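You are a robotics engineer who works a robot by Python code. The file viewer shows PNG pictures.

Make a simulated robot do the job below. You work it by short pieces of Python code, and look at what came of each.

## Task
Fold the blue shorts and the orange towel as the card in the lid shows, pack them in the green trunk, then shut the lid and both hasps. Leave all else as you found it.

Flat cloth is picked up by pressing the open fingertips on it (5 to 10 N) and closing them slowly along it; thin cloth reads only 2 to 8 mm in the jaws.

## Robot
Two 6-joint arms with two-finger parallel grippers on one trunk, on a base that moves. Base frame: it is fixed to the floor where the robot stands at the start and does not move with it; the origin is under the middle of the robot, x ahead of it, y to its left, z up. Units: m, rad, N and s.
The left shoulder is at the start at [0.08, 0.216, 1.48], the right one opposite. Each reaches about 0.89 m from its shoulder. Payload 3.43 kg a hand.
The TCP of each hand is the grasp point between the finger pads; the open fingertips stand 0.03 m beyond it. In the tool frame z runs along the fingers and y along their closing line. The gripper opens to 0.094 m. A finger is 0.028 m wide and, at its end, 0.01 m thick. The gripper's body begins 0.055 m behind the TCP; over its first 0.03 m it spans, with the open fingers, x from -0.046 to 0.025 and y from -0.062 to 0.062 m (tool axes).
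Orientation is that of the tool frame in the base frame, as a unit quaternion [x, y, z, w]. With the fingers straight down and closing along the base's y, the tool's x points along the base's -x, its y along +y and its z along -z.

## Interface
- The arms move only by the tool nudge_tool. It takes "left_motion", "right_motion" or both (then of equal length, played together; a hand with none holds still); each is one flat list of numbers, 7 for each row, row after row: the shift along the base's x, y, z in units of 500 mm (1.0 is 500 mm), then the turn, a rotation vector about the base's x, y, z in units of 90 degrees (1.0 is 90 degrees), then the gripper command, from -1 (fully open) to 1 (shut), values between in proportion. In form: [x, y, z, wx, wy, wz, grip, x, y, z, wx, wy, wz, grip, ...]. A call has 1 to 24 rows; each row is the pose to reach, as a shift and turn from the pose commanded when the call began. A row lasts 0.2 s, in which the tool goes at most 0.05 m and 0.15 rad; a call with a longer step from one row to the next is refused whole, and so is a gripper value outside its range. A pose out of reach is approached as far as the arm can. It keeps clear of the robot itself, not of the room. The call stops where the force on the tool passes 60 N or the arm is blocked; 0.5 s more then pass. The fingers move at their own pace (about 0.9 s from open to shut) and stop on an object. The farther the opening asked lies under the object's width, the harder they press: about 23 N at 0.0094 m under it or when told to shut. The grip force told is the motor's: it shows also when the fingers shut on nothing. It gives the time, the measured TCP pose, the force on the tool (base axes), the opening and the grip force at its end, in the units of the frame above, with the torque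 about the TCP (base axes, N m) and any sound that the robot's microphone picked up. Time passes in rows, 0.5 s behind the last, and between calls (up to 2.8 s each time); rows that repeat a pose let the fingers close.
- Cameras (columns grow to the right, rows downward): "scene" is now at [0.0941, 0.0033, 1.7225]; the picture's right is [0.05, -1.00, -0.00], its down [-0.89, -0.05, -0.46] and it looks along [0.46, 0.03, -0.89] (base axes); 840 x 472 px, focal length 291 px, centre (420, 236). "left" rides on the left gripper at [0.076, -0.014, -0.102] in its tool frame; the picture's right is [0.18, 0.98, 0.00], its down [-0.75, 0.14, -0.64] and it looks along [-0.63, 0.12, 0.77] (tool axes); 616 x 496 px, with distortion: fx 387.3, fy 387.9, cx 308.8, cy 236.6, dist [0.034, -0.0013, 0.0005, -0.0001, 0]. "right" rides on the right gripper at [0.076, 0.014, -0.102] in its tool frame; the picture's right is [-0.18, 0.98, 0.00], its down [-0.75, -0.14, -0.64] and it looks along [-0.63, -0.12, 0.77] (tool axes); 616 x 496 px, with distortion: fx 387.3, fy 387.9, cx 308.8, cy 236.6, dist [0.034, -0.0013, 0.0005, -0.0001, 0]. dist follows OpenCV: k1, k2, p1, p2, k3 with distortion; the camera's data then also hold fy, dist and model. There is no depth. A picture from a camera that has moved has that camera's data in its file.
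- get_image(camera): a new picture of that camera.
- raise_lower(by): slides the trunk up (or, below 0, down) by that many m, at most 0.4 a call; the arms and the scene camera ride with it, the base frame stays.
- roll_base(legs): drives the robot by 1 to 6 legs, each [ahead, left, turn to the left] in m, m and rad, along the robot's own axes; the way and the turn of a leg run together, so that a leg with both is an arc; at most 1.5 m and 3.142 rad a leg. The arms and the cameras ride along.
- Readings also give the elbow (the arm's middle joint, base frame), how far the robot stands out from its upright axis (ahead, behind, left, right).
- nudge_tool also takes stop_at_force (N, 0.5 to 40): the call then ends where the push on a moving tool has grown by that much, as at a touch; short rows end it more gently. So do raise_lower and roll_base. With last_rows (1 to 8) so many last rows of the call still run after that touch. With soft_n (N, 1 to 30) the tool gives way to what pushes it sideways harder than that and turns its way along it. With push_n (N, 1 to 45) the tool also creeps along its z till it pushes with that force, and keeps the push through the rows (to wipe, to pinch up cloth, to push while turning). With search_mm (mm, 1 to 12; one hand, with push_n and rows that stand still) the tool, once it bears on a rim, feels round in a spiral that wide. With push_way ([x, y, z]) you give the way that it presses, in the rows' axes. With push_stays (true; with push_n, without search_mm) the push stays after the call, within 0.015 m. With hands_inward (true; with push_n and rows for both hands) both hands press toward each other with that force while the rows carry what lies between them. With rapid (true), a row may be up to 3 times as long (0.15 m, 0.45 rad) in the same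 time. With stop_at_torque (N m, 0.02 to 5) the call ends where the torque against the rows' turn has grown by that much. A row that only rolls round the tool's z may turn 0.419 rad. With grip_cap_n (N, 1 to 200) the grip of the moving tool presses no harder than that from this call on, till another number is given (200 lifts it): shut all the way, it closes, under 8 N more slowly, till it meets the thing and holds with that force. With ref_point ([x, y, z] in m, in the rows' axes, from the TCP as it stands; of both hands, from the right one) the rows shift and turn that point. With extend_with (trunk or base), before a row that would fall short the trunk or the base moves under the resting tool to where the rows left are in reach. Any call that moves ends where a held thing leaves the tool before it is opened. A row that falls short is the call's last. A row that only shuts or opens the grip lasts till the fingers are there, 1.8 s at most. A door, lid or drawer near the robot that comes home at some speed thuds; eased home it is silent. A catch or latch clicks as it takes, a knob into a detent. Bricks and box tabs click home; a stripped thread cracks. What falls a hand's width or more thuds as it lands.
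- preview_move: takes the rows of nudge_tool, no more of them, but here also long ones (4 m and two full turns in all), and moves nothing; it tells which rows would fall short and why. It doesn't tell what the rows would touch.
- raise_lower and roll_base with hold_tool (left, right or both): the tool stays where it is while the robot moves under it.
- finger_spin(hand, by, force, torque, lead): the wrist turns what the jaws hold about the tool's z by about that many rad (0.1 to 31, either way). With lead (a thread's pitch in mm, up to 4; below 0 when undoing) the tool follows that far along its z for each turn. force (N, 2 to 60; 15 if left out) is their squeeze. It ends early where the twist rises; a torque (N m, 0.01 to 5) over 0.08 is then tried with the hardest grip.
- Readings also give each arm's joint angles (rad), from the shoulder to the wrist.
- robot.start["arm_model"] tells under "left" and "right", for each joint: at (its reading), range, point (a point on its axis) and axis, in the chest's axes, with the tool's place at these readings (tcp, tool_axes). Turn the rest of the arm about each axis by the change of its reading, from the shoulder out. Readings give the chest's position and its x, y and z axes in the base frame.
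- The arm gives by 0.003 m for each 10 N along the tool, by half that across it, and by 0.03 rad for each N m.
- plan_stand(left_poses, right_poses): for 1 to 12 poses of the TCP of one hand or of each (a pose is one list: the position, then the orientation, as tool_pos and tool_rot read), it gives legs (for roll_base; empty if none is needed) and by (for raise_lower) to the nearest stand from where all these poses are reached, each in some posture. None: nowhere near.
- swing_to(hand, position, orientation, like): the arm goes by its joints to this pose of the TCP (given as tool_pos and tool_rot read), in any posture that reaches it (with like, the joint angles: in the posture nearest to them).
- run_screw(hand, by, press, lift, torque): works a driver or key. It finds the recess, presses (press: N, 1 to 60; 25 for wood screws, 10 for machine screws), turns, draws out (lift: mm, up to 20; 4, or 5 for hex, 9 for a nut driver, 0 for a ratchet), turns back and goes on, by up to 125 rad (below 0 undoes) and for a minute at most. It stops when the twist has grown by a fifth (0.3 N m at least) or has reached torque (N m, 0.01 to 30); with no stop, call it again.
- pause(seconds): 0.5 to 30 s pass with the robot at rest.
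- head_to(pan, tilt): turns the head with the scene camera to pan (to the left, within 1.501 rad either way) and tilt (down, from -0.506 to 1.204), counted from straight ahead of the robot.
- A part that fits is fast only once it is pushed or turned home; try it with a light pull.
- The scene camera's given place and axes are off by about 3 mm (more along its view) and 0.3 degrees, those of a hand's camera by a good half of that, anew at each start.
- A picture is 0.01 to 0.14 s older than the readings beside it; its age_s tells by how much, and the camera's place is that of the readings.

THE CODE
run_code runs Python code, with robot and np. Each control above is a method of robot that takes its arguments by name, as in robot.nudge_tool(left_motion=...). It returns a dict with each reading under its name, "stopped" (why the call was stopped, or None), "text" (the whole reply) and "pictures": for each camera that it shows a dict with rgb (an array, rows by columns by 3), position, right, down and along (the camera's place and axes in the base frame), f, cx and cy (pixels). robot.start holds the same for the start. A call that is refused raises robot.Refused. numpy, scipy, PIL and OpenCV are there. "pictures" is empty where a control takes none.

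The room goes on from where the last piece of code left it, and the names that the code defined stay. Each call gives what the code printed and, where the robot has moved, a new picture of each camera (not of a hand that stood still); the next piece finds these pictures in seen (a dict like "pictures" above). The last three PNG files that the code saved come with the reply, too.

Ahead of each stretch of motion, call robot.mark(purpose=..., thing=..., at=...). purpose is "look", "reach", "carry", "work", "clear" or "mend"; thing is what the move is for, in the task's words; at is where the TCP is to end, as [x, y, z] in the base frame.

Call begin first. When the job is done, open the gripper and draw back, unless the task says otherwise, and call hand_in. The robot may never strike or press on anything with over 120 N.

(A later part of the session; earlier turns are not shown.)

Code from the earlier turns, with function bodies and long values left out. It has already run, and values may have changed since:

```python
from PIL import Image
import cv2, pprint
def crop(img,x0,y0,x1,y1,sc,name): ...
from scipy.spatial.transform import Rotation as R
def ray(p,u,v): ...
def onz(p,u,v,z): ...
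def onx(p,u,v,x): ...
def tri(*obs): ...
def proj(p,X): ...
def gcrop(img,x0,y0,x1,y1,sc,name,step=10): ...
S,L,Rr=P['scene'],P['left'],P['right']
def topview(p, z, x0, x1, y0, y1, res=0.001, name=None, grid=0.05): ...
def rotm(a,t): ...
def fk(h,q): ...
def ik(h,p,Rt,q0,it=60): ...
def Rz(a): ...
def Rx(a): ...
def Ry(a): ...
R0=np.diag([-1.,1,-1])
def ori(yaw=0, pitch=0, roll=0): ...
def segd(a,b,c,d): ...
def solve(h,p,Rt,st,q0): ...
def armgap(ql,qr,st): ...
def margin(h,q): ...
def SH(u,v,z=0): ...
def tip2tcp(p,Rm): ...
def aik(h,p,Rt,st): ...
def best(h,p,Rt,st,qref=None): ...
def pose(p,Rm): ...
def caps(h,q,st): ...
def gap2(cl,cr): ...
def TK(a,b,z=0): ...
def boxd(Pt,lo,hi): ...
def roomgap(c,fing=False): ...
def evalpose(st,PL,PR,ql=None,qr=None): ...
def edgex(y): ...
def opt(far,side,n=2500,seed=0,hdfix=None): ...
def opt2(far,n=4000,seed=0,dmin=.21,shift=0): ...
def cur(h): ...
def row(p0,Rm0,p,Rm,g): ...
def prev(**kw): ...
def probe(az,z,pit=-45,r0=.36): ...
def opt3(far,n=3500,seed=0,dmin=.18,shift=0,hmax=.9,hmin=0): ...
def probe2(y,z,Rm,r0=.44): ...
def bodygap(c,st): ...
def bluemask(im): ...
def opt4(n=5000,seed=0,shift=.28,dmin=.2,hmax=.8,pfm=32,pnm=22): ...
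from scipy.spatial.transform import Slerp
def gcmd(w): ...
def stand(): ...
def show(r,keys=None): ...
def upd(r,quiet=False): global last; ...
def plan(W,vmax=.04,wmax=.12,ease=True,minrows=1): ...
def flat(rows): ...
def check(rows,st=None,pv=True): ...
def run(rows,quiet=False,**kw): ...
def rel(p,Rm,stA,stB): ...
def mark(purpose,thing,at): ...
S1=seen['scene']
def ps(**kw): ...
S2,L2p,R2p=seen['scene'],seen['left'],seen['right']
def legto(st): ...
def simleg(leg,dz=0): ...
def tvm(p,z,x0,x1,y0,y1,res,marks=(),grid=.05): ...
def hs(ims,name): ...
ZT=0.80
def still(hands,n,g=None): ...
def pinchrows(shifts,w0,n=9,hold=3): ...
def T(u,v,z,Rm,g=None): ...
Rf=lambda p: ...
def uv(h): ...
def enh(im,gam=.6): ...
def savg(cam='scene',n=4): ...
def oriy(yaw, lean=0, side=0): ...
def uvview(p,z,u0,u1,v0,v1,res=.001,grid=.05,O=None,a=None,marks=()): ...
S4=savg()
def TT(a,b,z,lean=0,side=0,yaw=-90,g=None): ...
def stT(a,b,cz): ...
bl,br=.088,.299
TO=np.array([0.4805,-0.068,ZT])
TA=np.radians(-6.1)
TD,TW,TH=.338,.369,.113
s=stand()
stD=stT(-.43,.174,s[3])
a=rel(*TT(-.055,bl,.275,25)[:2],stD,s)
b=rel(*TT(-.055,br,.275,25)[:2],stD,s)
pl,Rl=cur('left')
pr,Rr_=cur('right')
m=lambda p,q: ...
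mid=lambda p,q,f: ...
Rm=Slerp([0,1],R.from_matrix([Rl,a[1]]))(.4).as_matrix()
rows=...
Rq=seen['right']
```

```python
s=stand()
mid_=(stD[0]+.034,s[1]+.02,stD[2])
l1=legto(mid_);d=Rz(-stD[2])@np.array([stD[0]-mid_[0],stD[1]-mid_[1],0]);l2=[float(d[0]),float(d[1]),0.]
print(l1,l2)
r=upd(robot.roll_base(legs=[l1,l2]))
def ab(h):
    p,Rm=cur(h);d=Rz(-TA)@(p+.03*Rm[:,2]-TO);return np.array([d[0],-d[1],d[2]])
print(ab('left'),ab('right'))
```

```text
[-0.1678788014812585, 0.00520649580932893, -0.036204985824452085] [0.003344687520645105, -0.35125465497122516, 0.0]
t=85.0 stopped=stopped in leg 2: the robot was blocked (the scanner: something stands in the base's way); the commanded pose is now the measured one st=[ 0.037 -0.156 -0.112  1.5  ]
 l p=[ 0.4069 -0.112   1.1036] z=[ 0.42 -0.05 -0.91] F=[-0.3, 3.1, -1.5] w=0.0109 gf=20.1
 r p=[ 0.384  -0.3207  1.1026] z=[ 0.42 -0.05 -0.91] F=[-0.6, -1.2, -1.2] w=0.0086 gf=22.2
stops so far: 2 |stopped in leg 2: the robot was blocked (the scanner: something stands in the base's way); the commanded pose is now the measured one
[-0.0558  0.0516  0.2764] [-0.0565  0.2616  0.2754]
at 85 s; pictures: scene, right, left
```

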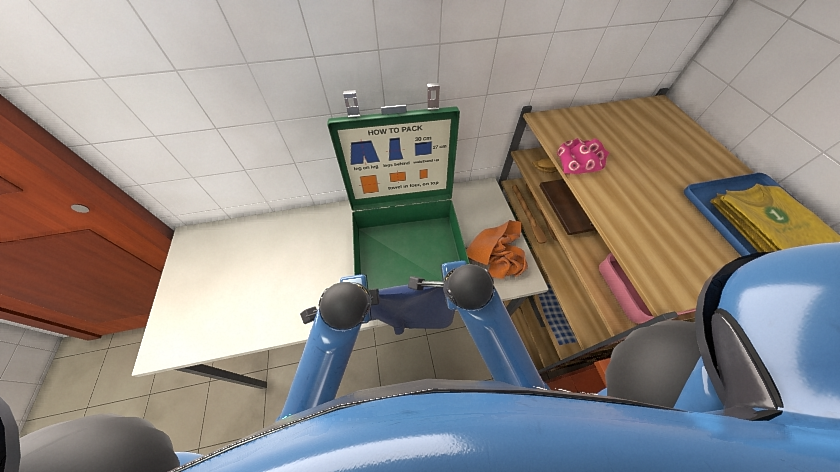

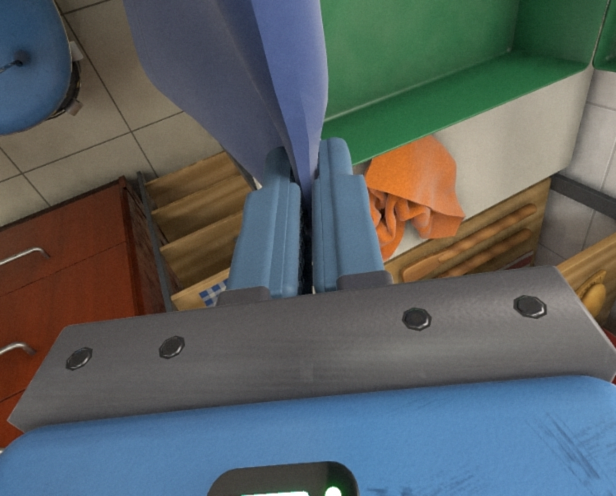

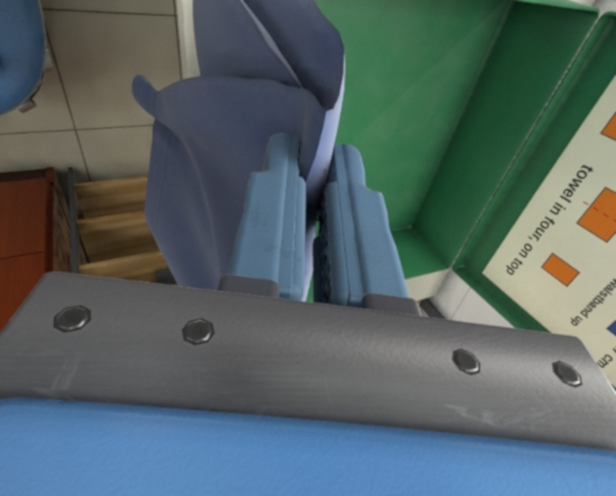

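```python
def toab(P):d=Rz(-TA)@(np.array(P)-TO);return np.array([d[0],-d[1],d[2]])
def drawtk(p,name=None,sc=2,gam=.7):
    im=cv2.resize(enh(p['rgb'],gam),None,fx=sc,fy=sc,interpolation=cv2.INTER_CUBIC)
    E=[((0,0,TH),(0,TW,TH)),((0,0,TH),(TD,0,TH)),((0,TW,TH),(TD,TW,TH)),((TD,0,TH),(TD,TW,TH)),((0,0,0),(0,TW,0)),((0,0,0),(0,0,TH)),((0,TW,0),(0,TW,TH))]
    for a,b in E:
        X=np.array([TK(*(np.array(a)+(np.array(b)-a)*t)) for t in np.linspace(0,1,40)])
        X=X[(X-p['position'])@p['along']>.03]
        if len(X):
          for u,v in proj(p,X):
            if abs(u)<2000 and abs(v)<2000:cv2.circle(im,(int((u+.5)*sc),int((v+.5)*sc)),1,(255,255,0),-1)
    if name:Image.fromarray(im).save(name)
    return im
Lq=savg('left');drawtk(Lq,'a.png')
for px in((343,50),(335,105),(315,0),(200,60)):print(px,[toab(onz(Lq,*px,z)) for z in(.9,.95,1.0)])
Sq=savg();Image.fromarray(drawtk(Sq,None,4)[800:1440,1200:2200]).save('b.png')
```

```text
(343, 50) [array([0.0586, 0.0568, 0.1   ]), array([0.0271, 0.0428, 0.15  ]), array([-0.0044,  0.0288,  0.2   ])]
(335, 105) [array([0.0627, 0.1027, 0.1   ]), array([0.0305, 0.0808, 0.15  ]), array([-0.0017,  0.0589,  0.2   ])]
(315, 0) [array([0.026 , 0.0247, 0.1   ]), array([0.0001, 0.0162, 0.15  ]), array([-0.0258,  0.0077,  0.2   ])]
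(200, 60) [array([-0.0567,  0.0695,  0.1   ]), array([-0.0684,  0.0533,  0.15  ]), array([-0.0801,  0.0371,  0.2   ])]
at 85 s; pictures: a.png, b.png
```

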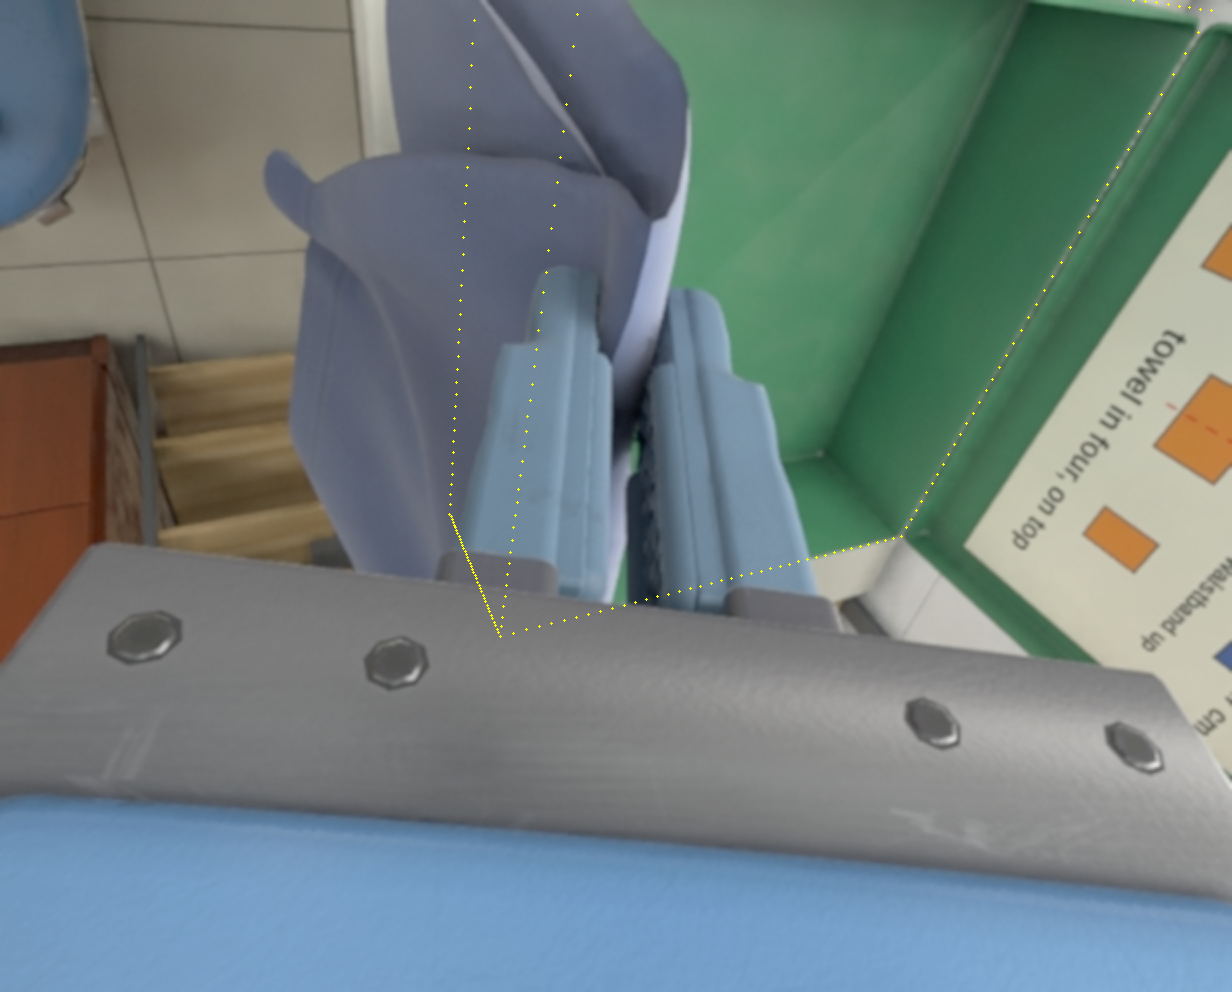

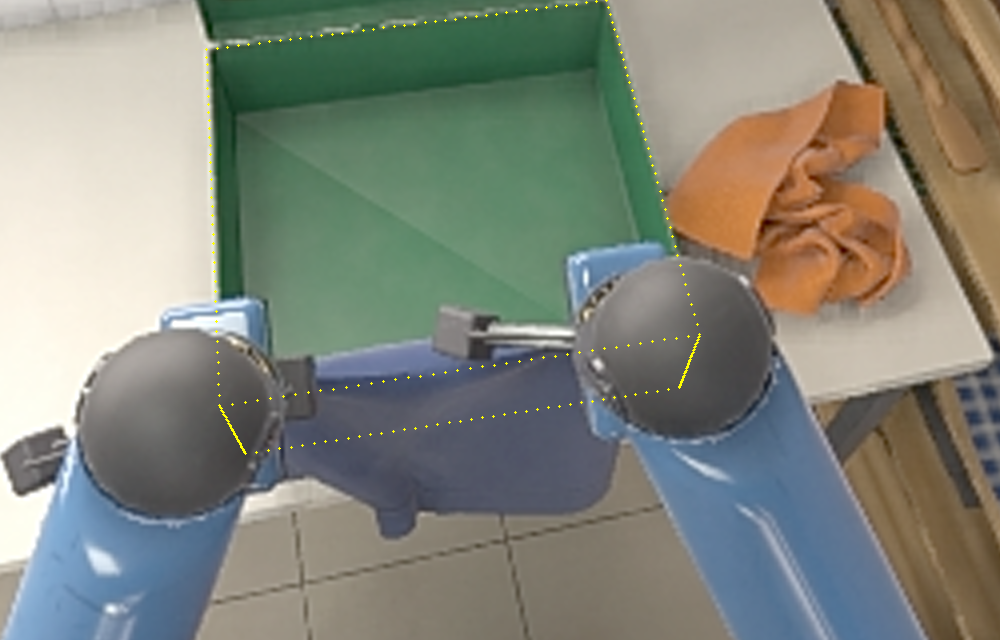

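```python
bl,br=.089,.299
wp=[(-.05,-.012,.26,25),(-.02,0,.232,24),(.04,0,.18,20),(.105,0,.12,14)]
rows=plan({'left':[TT(a,bl+d,z,ln) for a,d,z,ln in wp],'right':[TT(a,br+d,z,ln) for a,d,z,ln in wp]},vmax=.02);check(rows)
r=run(rows);print(ab('left'),ab('right'))
```

```text
rows 14 room L (0.073, 'tkF', 'body', '13') R (0.073, 'tkF', 'body', '13') arms (0.069, 'wrist', 'cam', '0') margin {'left': 0.18, 'right': 0.12} jump 0.09
preview: every row is in reach
t=88.4 stopped=None st=[ 0.037 -0.156 -0.112  1.5  ]
 l p=[ 0.5678 -0.1667  0.949 ] z=[ 0.24 -0.02 -0.97] F=[-0.3, 0.8, -0.1] w=0.0109 gf=20.7
 r p=[ 0.5449 -0.3759  0.9493] z=[ 0.24 -0.02 -0.97] F=[-1.2, -1.6, 0.7] w=0.0086 gf=22.0
left joints allow a turn about the tool's z of: [1.745, -4.189] |right joints allow a turn about the tool's z of: [1.222, -4.712] |stops so far: 2
[0.1046 0.0888 0.1199] [0.104  0.2992 0.1202]
at 89 s; pictures: scene, right, left
```

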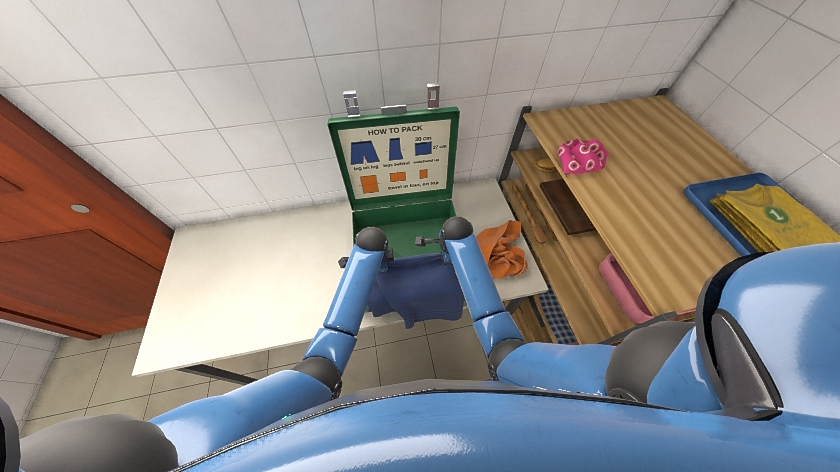

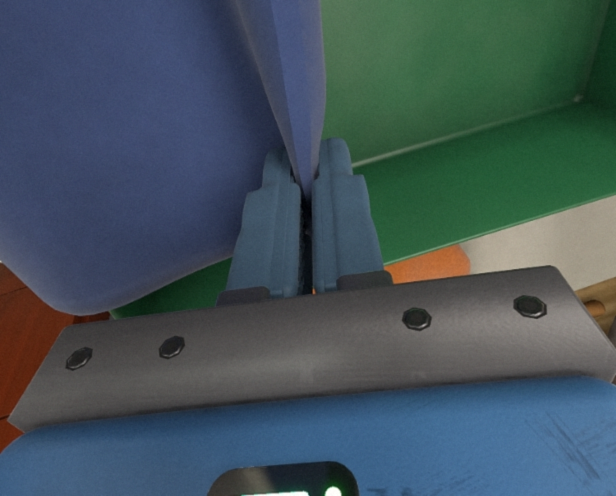

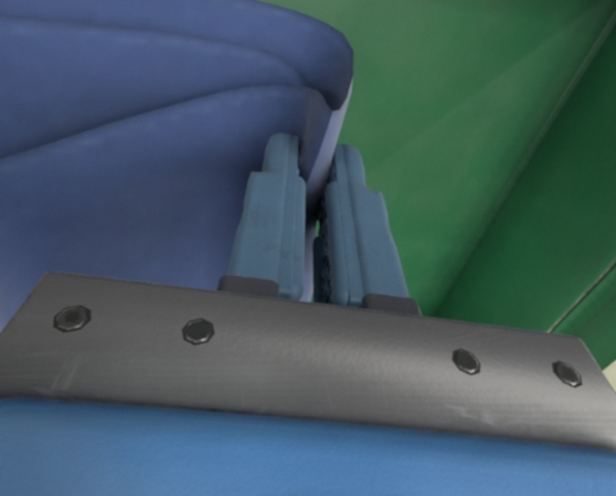

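```python
wp=[(.142,0,.06,11)]
rows=plan({'left':[TT(a,bl+d,z,ln) for a,d,z,ln in wp],'right':[TT(a,br+d,z,ln) for a,d,z,ln in wp]},vmax=.02);check(rows)
r=run(rows,True)
s=stand();d=Rz(TA)[:,0]*.10;leg=legto((s[0]+d[0],s[1]+d[1],s[2]));print(leg,simleg(leg))
r=upd(robot.roll_base(legs=[leg]));print(ab('left'),ab('right'))
crop(enh(seen['scene']['rgb']),320,200,520,350,5,'b.png')
```

```text
rows 5 room L (0.056, 'tkF', 'body', '3') R (0.037, 'tkR', 'body', '4') arms (0.069, 'wrist', 'cam', '4') margin {'left': 0.54, 'right': 0.58} jump 0.12
preview: every row is in reach
[0.09999839145436482, 0.0005671918014366186, 0.0] (0.0337665329348453, 'lid', np.str_('body'), 'left', np.float64(1.0))
t=92.9 stopped=None st=[ 0.138 -0.166 -0.112  1.5  ]
 l p=[ 0.707  -0.1807  0.889 ] z=[ 0.18 -0.02 -0.98] F=[-0.8, 1.8, -0.4] w=0.0109 gf=20.5
 r p=[ 0.6853 -0.3892  0.8885] z=[ 0.19 -0.03 -0.98] F=[-2.6, 0.7, -2.9] w=0.0082 gf=21.4
stops so far: 2
[0.2428 0.0881 0.0595] [0.2435 0.2978 0.059 ]
at 93 s; pictures: scene, right, left, b.png
```

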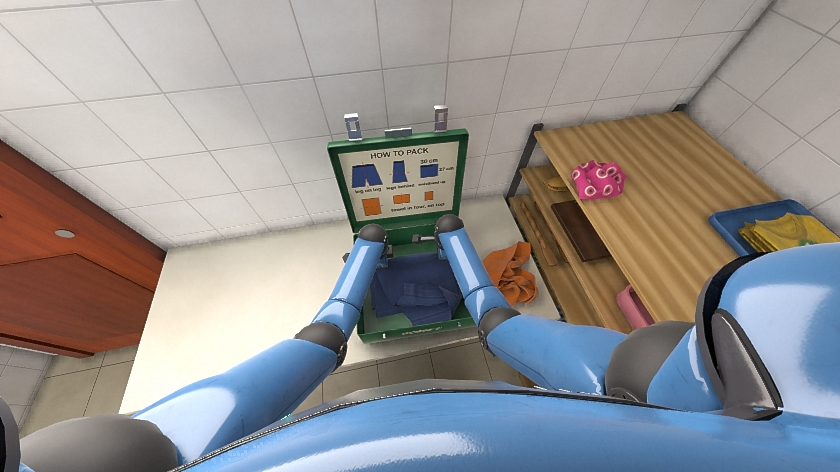

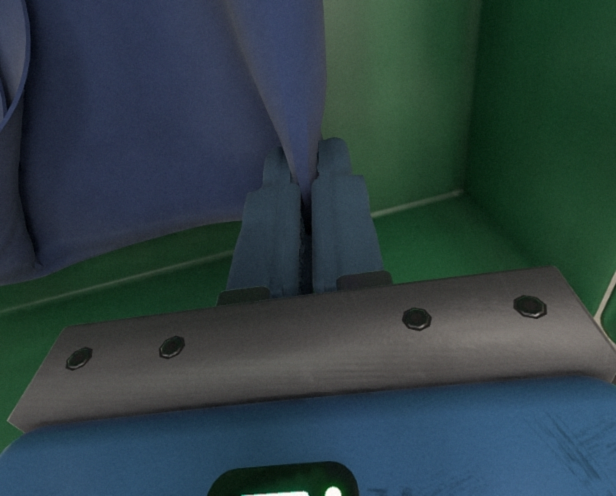

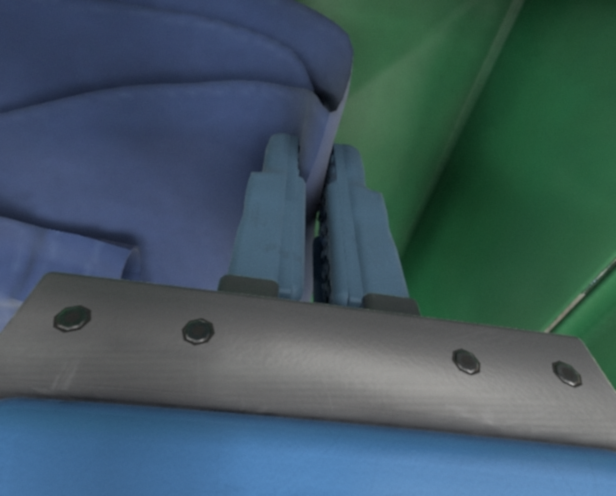

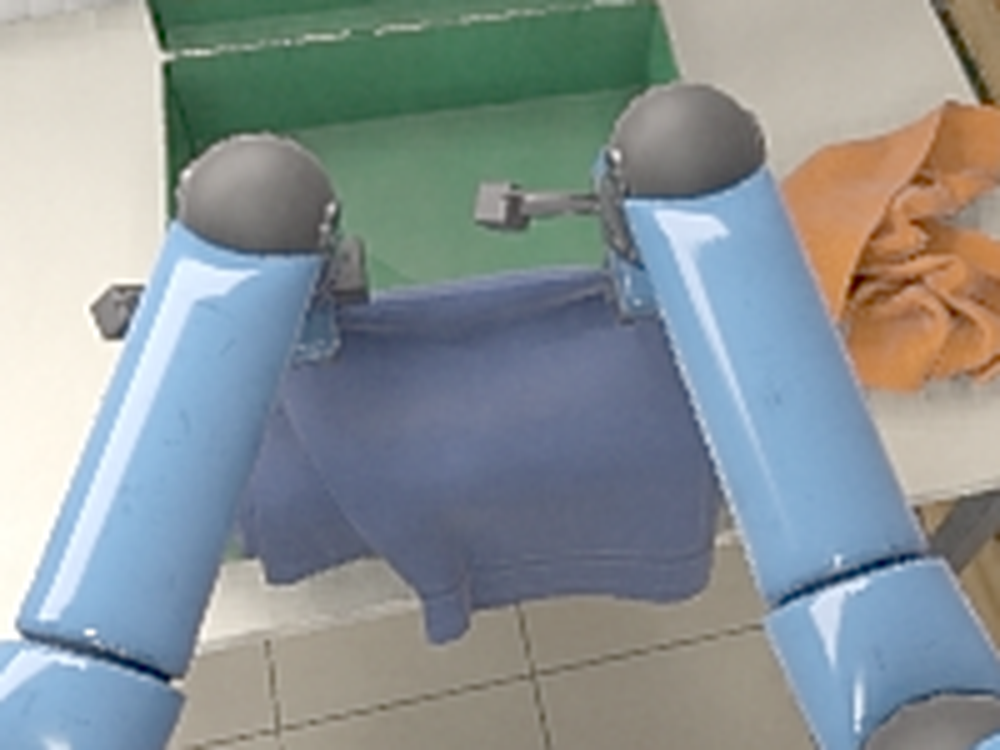

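```python
def tkview(p,z,res=.0006,pad=.03):return uvview(p,z,-pad,TD+pad,-TW-pad,pad,res,O=TO,a=TA)
Sq=savg();crop(enh(Sq['rgb'],.5),345,235,490,345,8,'a.png')
hs([tkview(Sq,.82),tkview(savg('right'),.825)],'b.png')
```

```text
at 93 s; pictures: a.png, b.png
```

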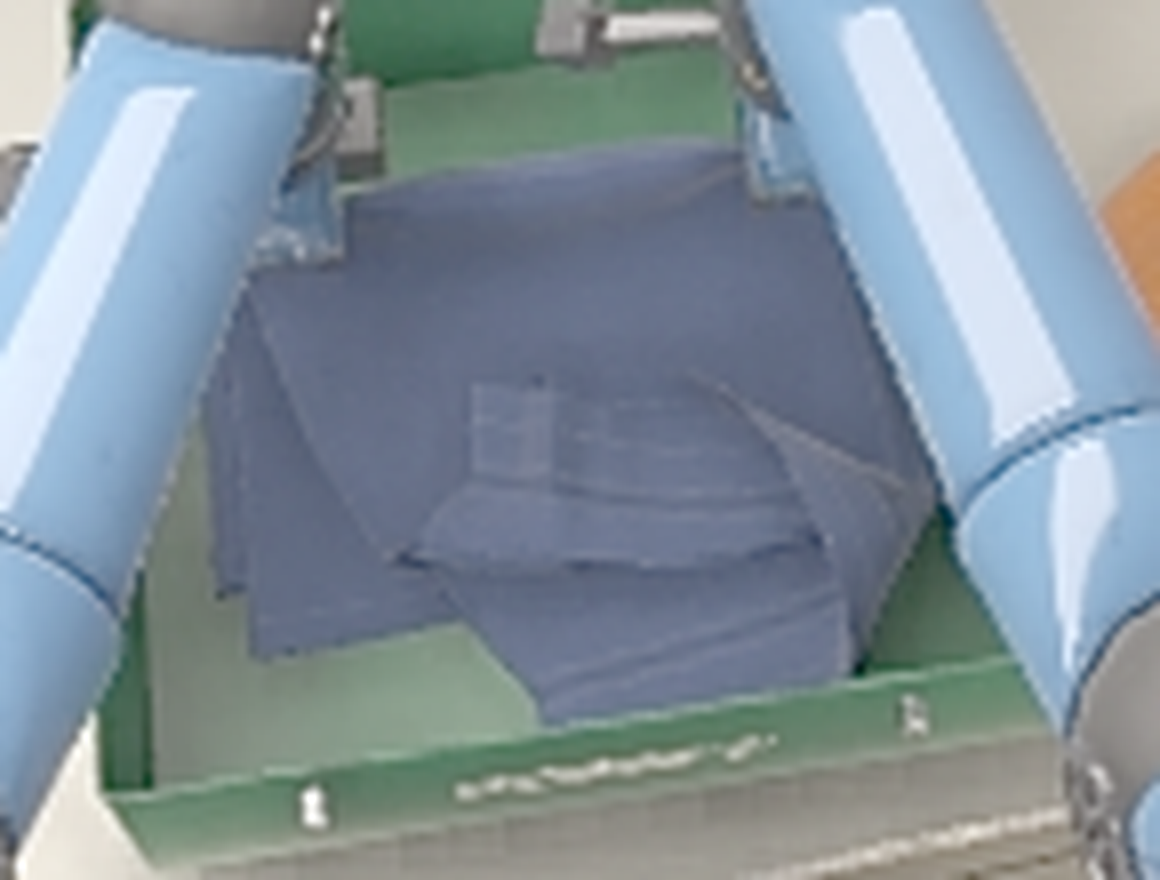

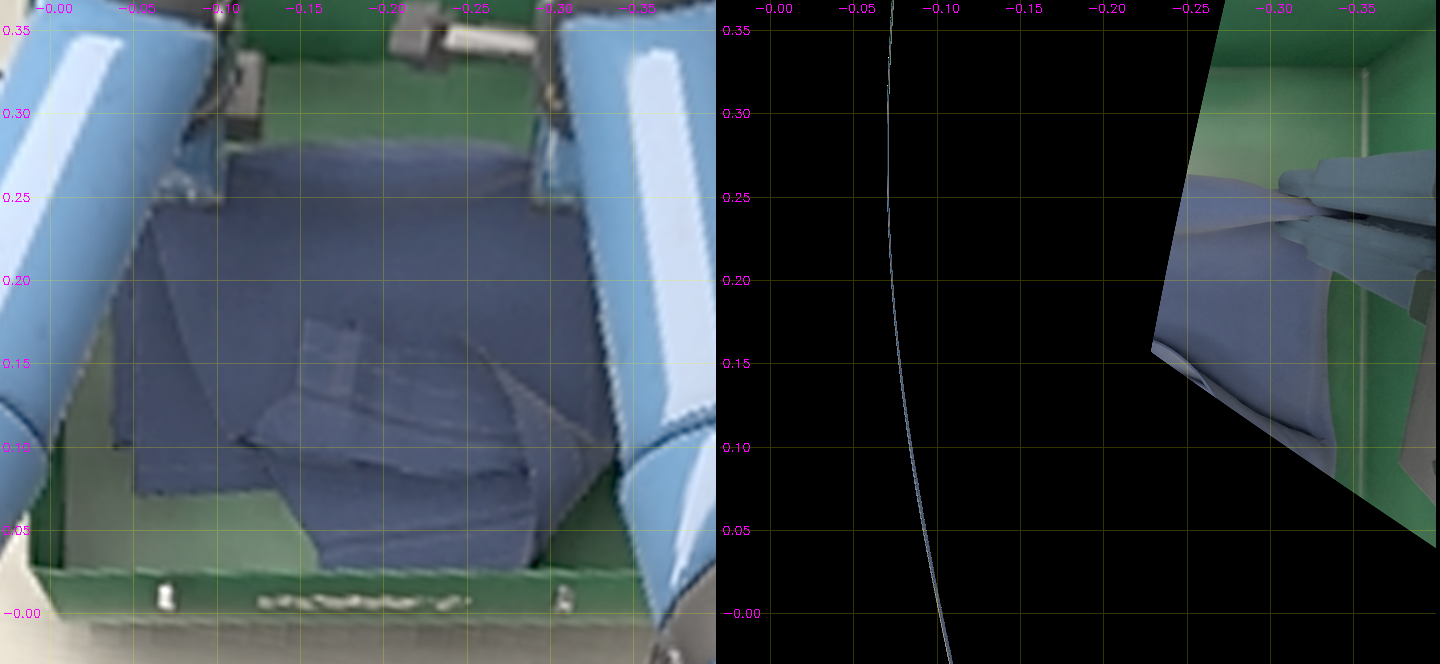

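```python
wp=[(.185,0,.13,15),(.115,0,.215,21),(.062,0,.262,25)]
rows=plan({'left':[TT(a,bl+d,z,ln) for a,d,z,ln in wp],'right':[TT(a,br+d,z,ln) for a,d,z,ln in wp]},vmax=.022);check(rows)
mark('mend','blue shorts',rows['left'][-1][0])
r=run(rows);print(ab('left'),ab('right'))
Sq=savg();crop(enh(Sq['rgb'],.5),325,235,510,375,6,'a.png')
```

```text
rows 14 room L (0.04, 'lid', 'body', '0') R (0.04, 'lid', 'body', '0') arms (0.068, 'wrist', 'cam', '0') margin {'left': 0.23, 'right': 0.15} jump 0.14
preview: every row is in reach
t=96.2 stopped=None st=[ 0.136 -0.167 -0.112  1.5  ]
 l p=[ 0.5191 -0.1615  1.0898] z=[ 0.42 -0.04 -0.91] F=[-0.8, 1.6, -2.5] w=0.0109 gf=20.1
 r p=[ 0.4964 -0.3703  1.0897] z=[ 0.41 -0.05 -0.91] F=[-0.8, -0.5, -2.4] w=0.0082 gf=22.4
left joints allow a turn about the tool's z of: [1.92, -4.014] |right joints allow a turn about the tool's z of: [1.222, -4.712] |stops so far: 2
[0.061  0.0888 0.2626] [0.0604 0.299  0.2624]
at 98 s; pictures: scene, right, left, a.png
```

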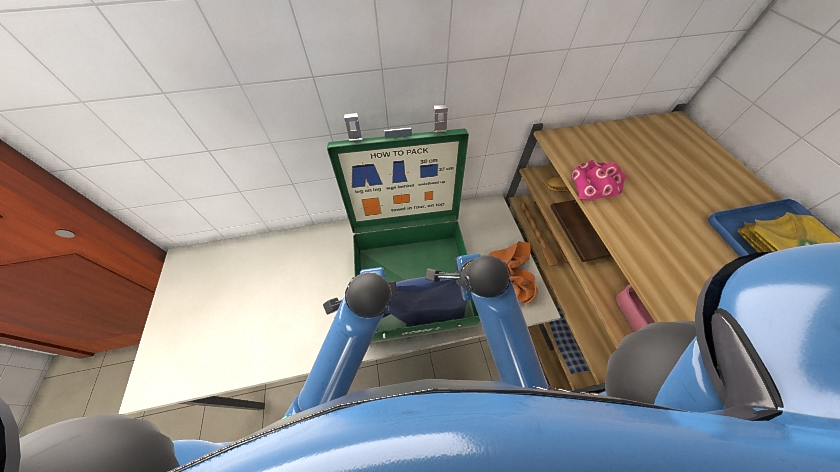

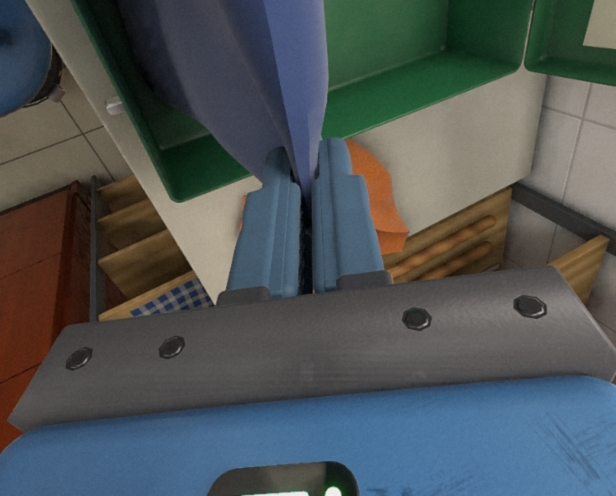

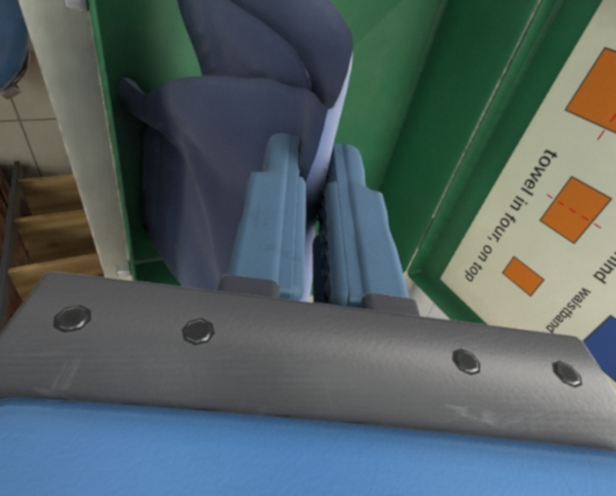

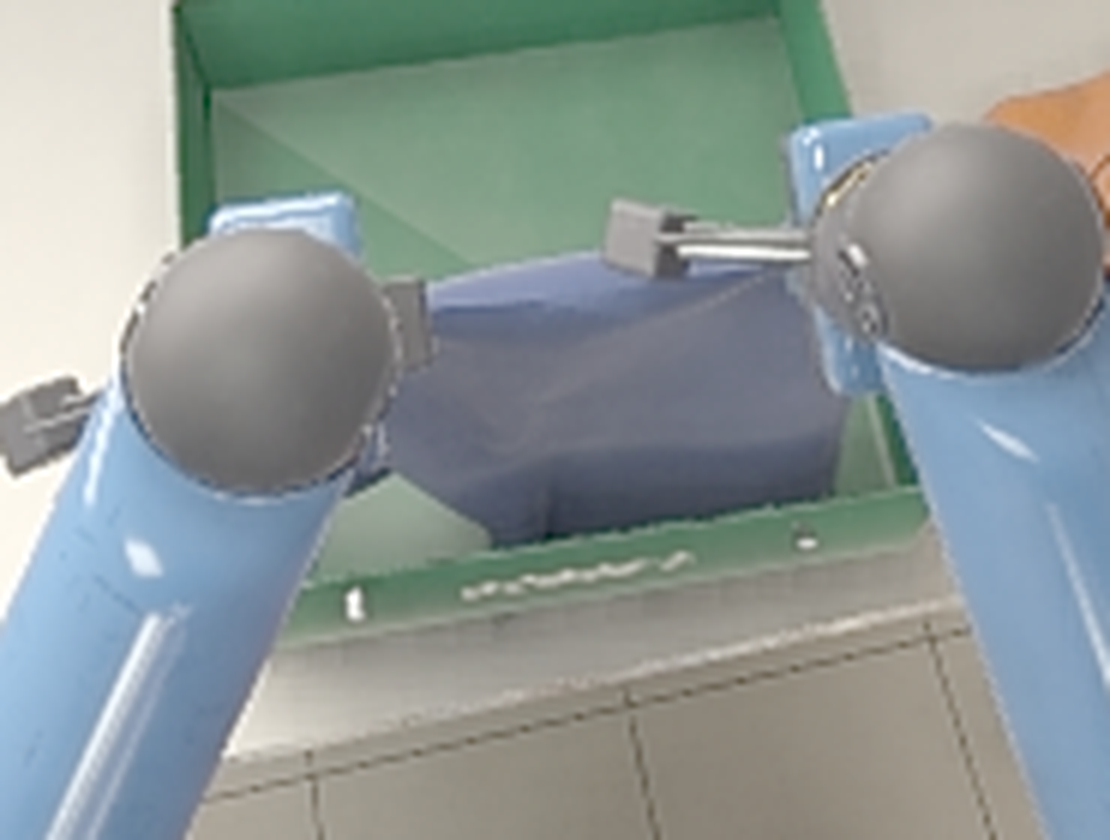

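```python
wp=[(.072,0,.232,24),(.10,0,.185,21),(.175,0,.118,16),(.25,0,.052,11)]
rows=plan({'left':[TT(a,bl+d,z,ln) for a,d,z,ln in wp],'right':[TT(a,br+d,z,ln) for a,d,z,ln in wp]},vmax=.018);check(rows)
mark('carry','blue shorts',rows['left'][-1][0])
r=run(rows);print(ab('left'),ab('right'))
Sq=savg();crop(enh(Sq['rgb'],.5),345,235,490,345,8,'a.png');hs([tkview(Sq,.82)],'b.png')
```

```text
rows 18 room L (0.026, 'lid', 'body', '17') R (0.026, 'lid', 'body', '17') arms (0.068, 'wrist', 'cam', '0') margin {'left': 0.25, 'right': 0.18} jump 0.12
preview: every row is in reach
t=102.4 stopped=None st=[ 0.137 -0.166 -0.112  1.5  ]
 l p=[ 0.7139 -0.1828  0.8817] z=[ 0.19 -0.02 -0.98] F=[-0.2, 2.1, -0.5] w=0.0109 gf=20.3
 r p=[ 0.6925 -0.3914  0.8816] z=[ 0.2  -0.02 -0.98] F=[-0.9, -0.3, 0.1] w=0.0082 gf=21.3
left joints allow a turn about the tool's z of: [1.745, -4.189] |right joints allow a turn about the tool's z of: [1.222, -4.538] |stops so far: 2
[0.2499 0.0893 0.0522] [0.2512 0.299  0.0522]
at 103 s; pictures: scene, right, left, a.png, b.png
```

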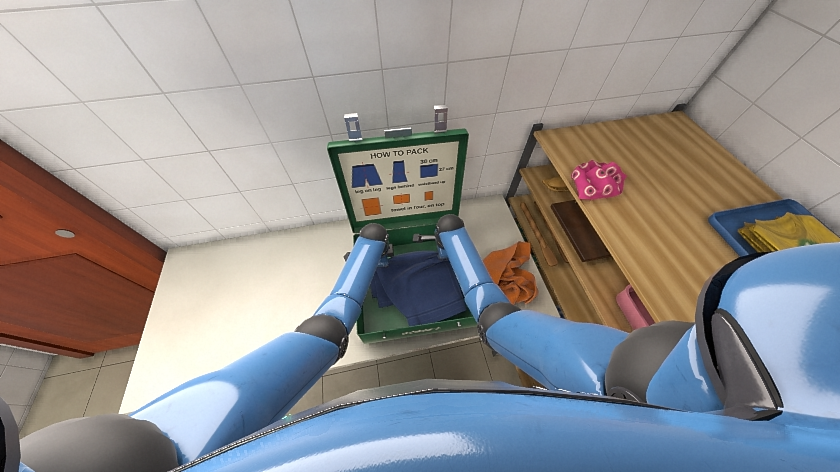

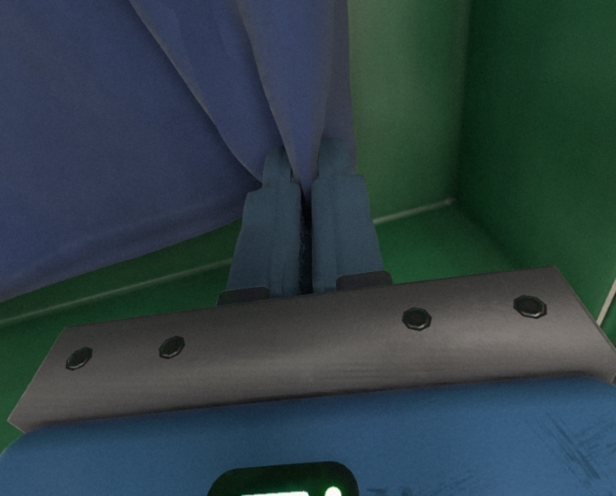

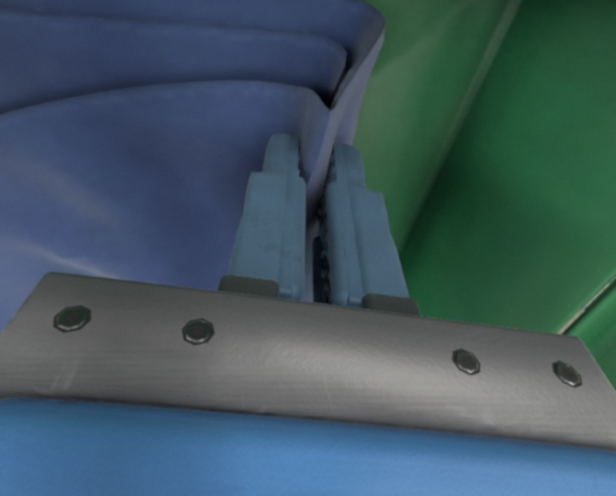

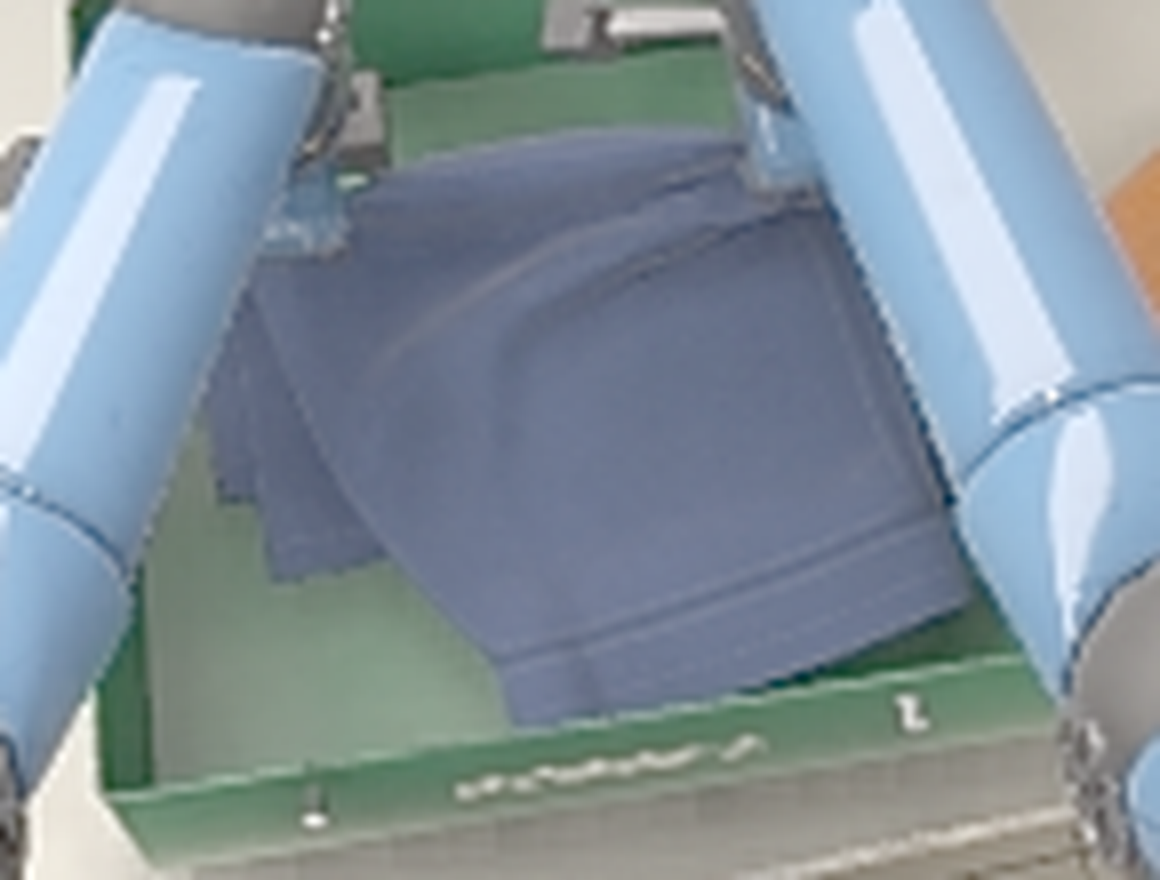

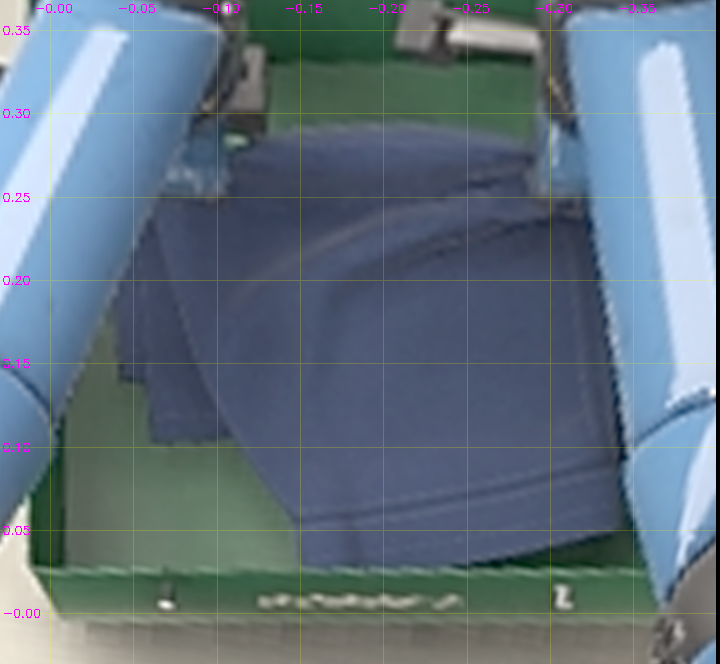

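```python
g3=gcmd(.03)
wp=[(.287,.037,6,None)]
rows=plan({'left':[TT(a,bl,z,ln,g=g) for a,z,ln,g in wp],'right':[TT(a,br,z,ln,g=g) for a,z,ln,g in wp]},vmax=.012);check(rows)
r=run(rows,stop_at_force=12);print(ab('left'),ab('right'))
if not r['stopped']:
    mark('clear','blue shorts',TT(.22,bl,.2,15)[0])
    rr=still(['left','right'],2,g3)
    wp=[(.294,.058,6,g3),(.29,.09,8,g3),(.24,.19,16,g3)]
    rows=plan({'left':[TT(a,bl,z,ln,g=g) for a,z,ln,g in wp],'right':[TT(a,br,z,ln,g=g) for a,z,ln,g in wp]},vmax=.022)
    rows={h:rr[h]+[(p,Rm,g3) for p,Rm,g in rows[h]] for h in rows};check(rows,pv=False)
    r=run(rows)
Sq=savg();crop(enh(Sq['rgb'],.5),345,235,490,345,8,'a.png');hs([tkview(Sq,.82)],'b.png')
```

```text
rows 5 room L (-0.007, 'lid', 'body', '2') R (-0.021, 'lid', 'body', '4') arms (0.068, 'wrist', 'cam', '0') margin {'left': -1.0, 'right': 0.12} jump 0.19
preview: left hand would fall short: row 5 (row 5: the arm is stretched; short by 0.005 m and 0.0 rad; the last pose is in reach with the trunk moved by -0.1 m; with extend_with the robot looks for a place from which the rows are in reach)
t=105.9 stopped=None st=[ 0.136 -0.166 -0.112  1.5  ]
 l p=[ 0.7485 -0.1861  0.869 ] z=[ 0.12 -0.02 -0.99] F=[-0.1, 1.3, 0.1] w=0.0109 gf=20.5
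 r p=[ 0.7309 -0.3953  0.8662] z=[ 0.1  -0.01 -0.99] F=[-2.0, 0.8, -0.2] w=0.0082 gf=21.9
left hand out of reach, approached as far as the arm can: row 5 (row 5: the arm is stretched; short by 0.005 m and 0.0 rad) |left joints allow a turn about the tool's z of: [1.745, -4.189] |right joints allow a turn about the tool's z of: [1.222, -4.538] |stops so far: 2
[0.2826 0.0891 0.0392] [0.2869 0.2988 0.0364]
rows 12 room L (-0.027, 'lid', 'body', '3') R (-0.027, 'lid', 'body', '3') arms (0.069, 'wrist', 'cam', '11') margin {'left': -1.0, 'right': 0.11} jump 0.26
t=109.3 stopped=None st=[ 0.136 -0.167 -0.112  1.5  ]
 l p=[ 0.7014 -0.181   1.0188] z=[ 0.27 -0.03 -0.96] F=[-0.4, 0.8, 1.2] w=0.0300 gf=0.1
 r p=[ 0.679  -0.3902  1.0186] z=[ 0.27 -0.03 -0.96] F=[0.7, 0.3, -0.6] w=0.0300 gf=0.1
left joints allow a turn about the tool's z of: [1.745, -4.189] |right joints allow a turn about the tool's z of: [1.222, -4.538] |stops so far: 2
at 109 s; pictures: scene, right, left, a.png, b.png
```

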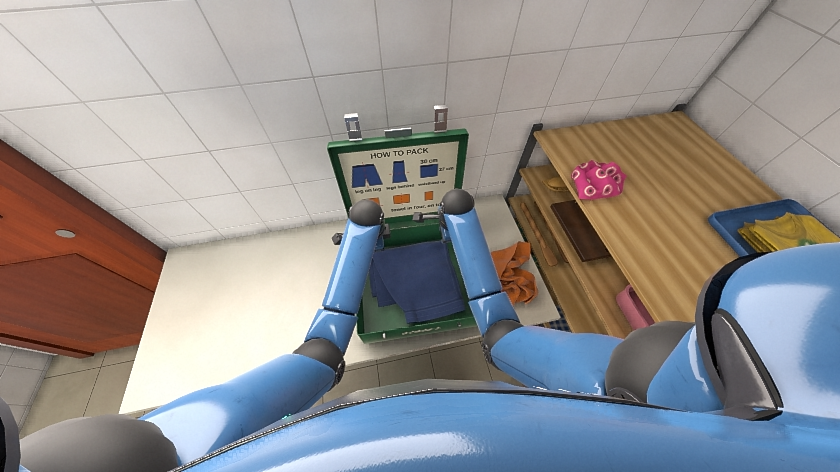

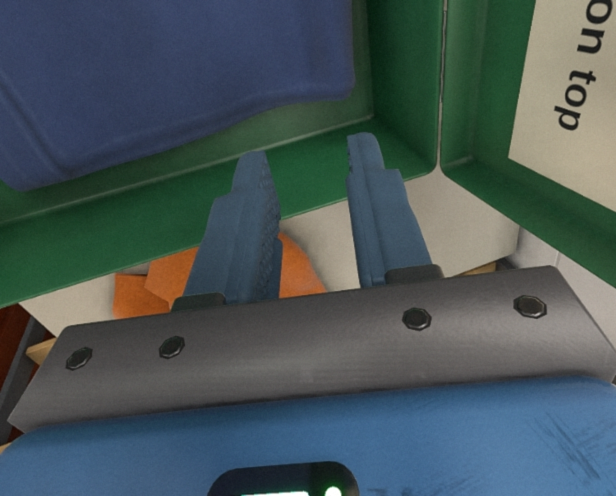

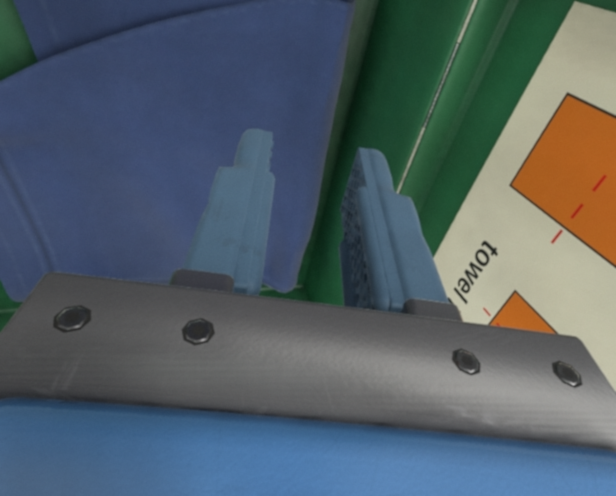

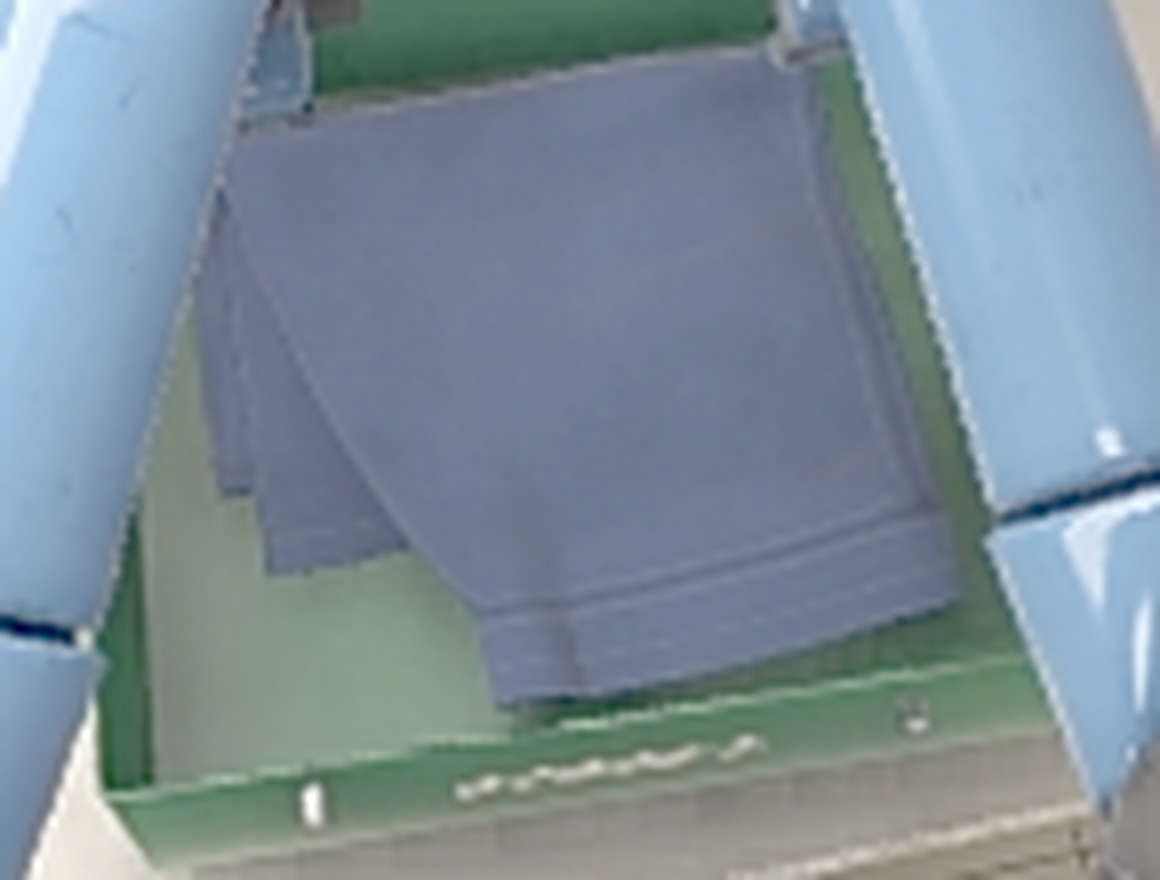

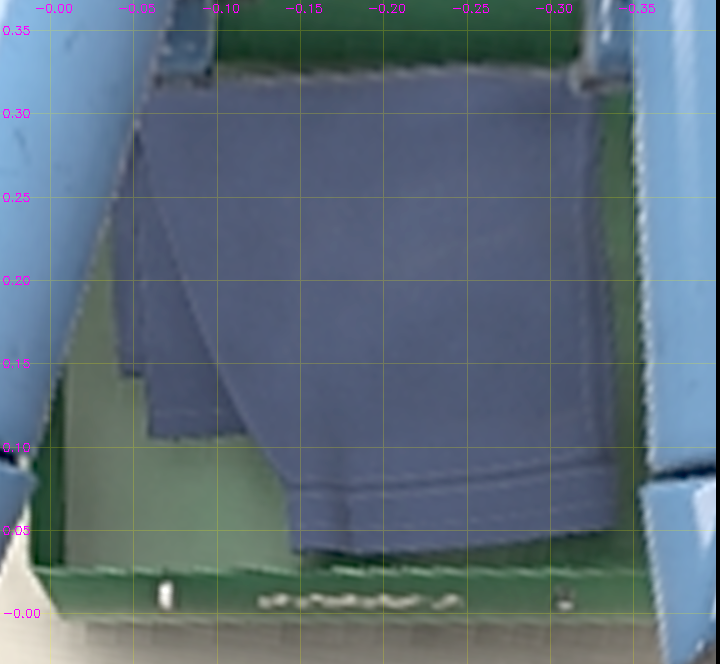

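```python
S6=Sq
def cropi(img,x0,y0,x1,y1,sc,gam=.8,step=10):
    gcrop(enh(img,gam),x0,y0,x1,y1,sc,'/tmp/t.png',step);return np.array(Image.open('/tmp/t.png'))
hs([cropi(S6['rgb'],475,230,550,315,8),cropi(S4['rgb'],600,215,695,305,8)],'a.png')
hs([cropi(S1['rgb'],620,260,710,345,8),cropi(Rr['rgb'],20,200,120,310,6)],'b.png')
```

```text
at 109 s; pictures: a.png, t.png, b.png
```

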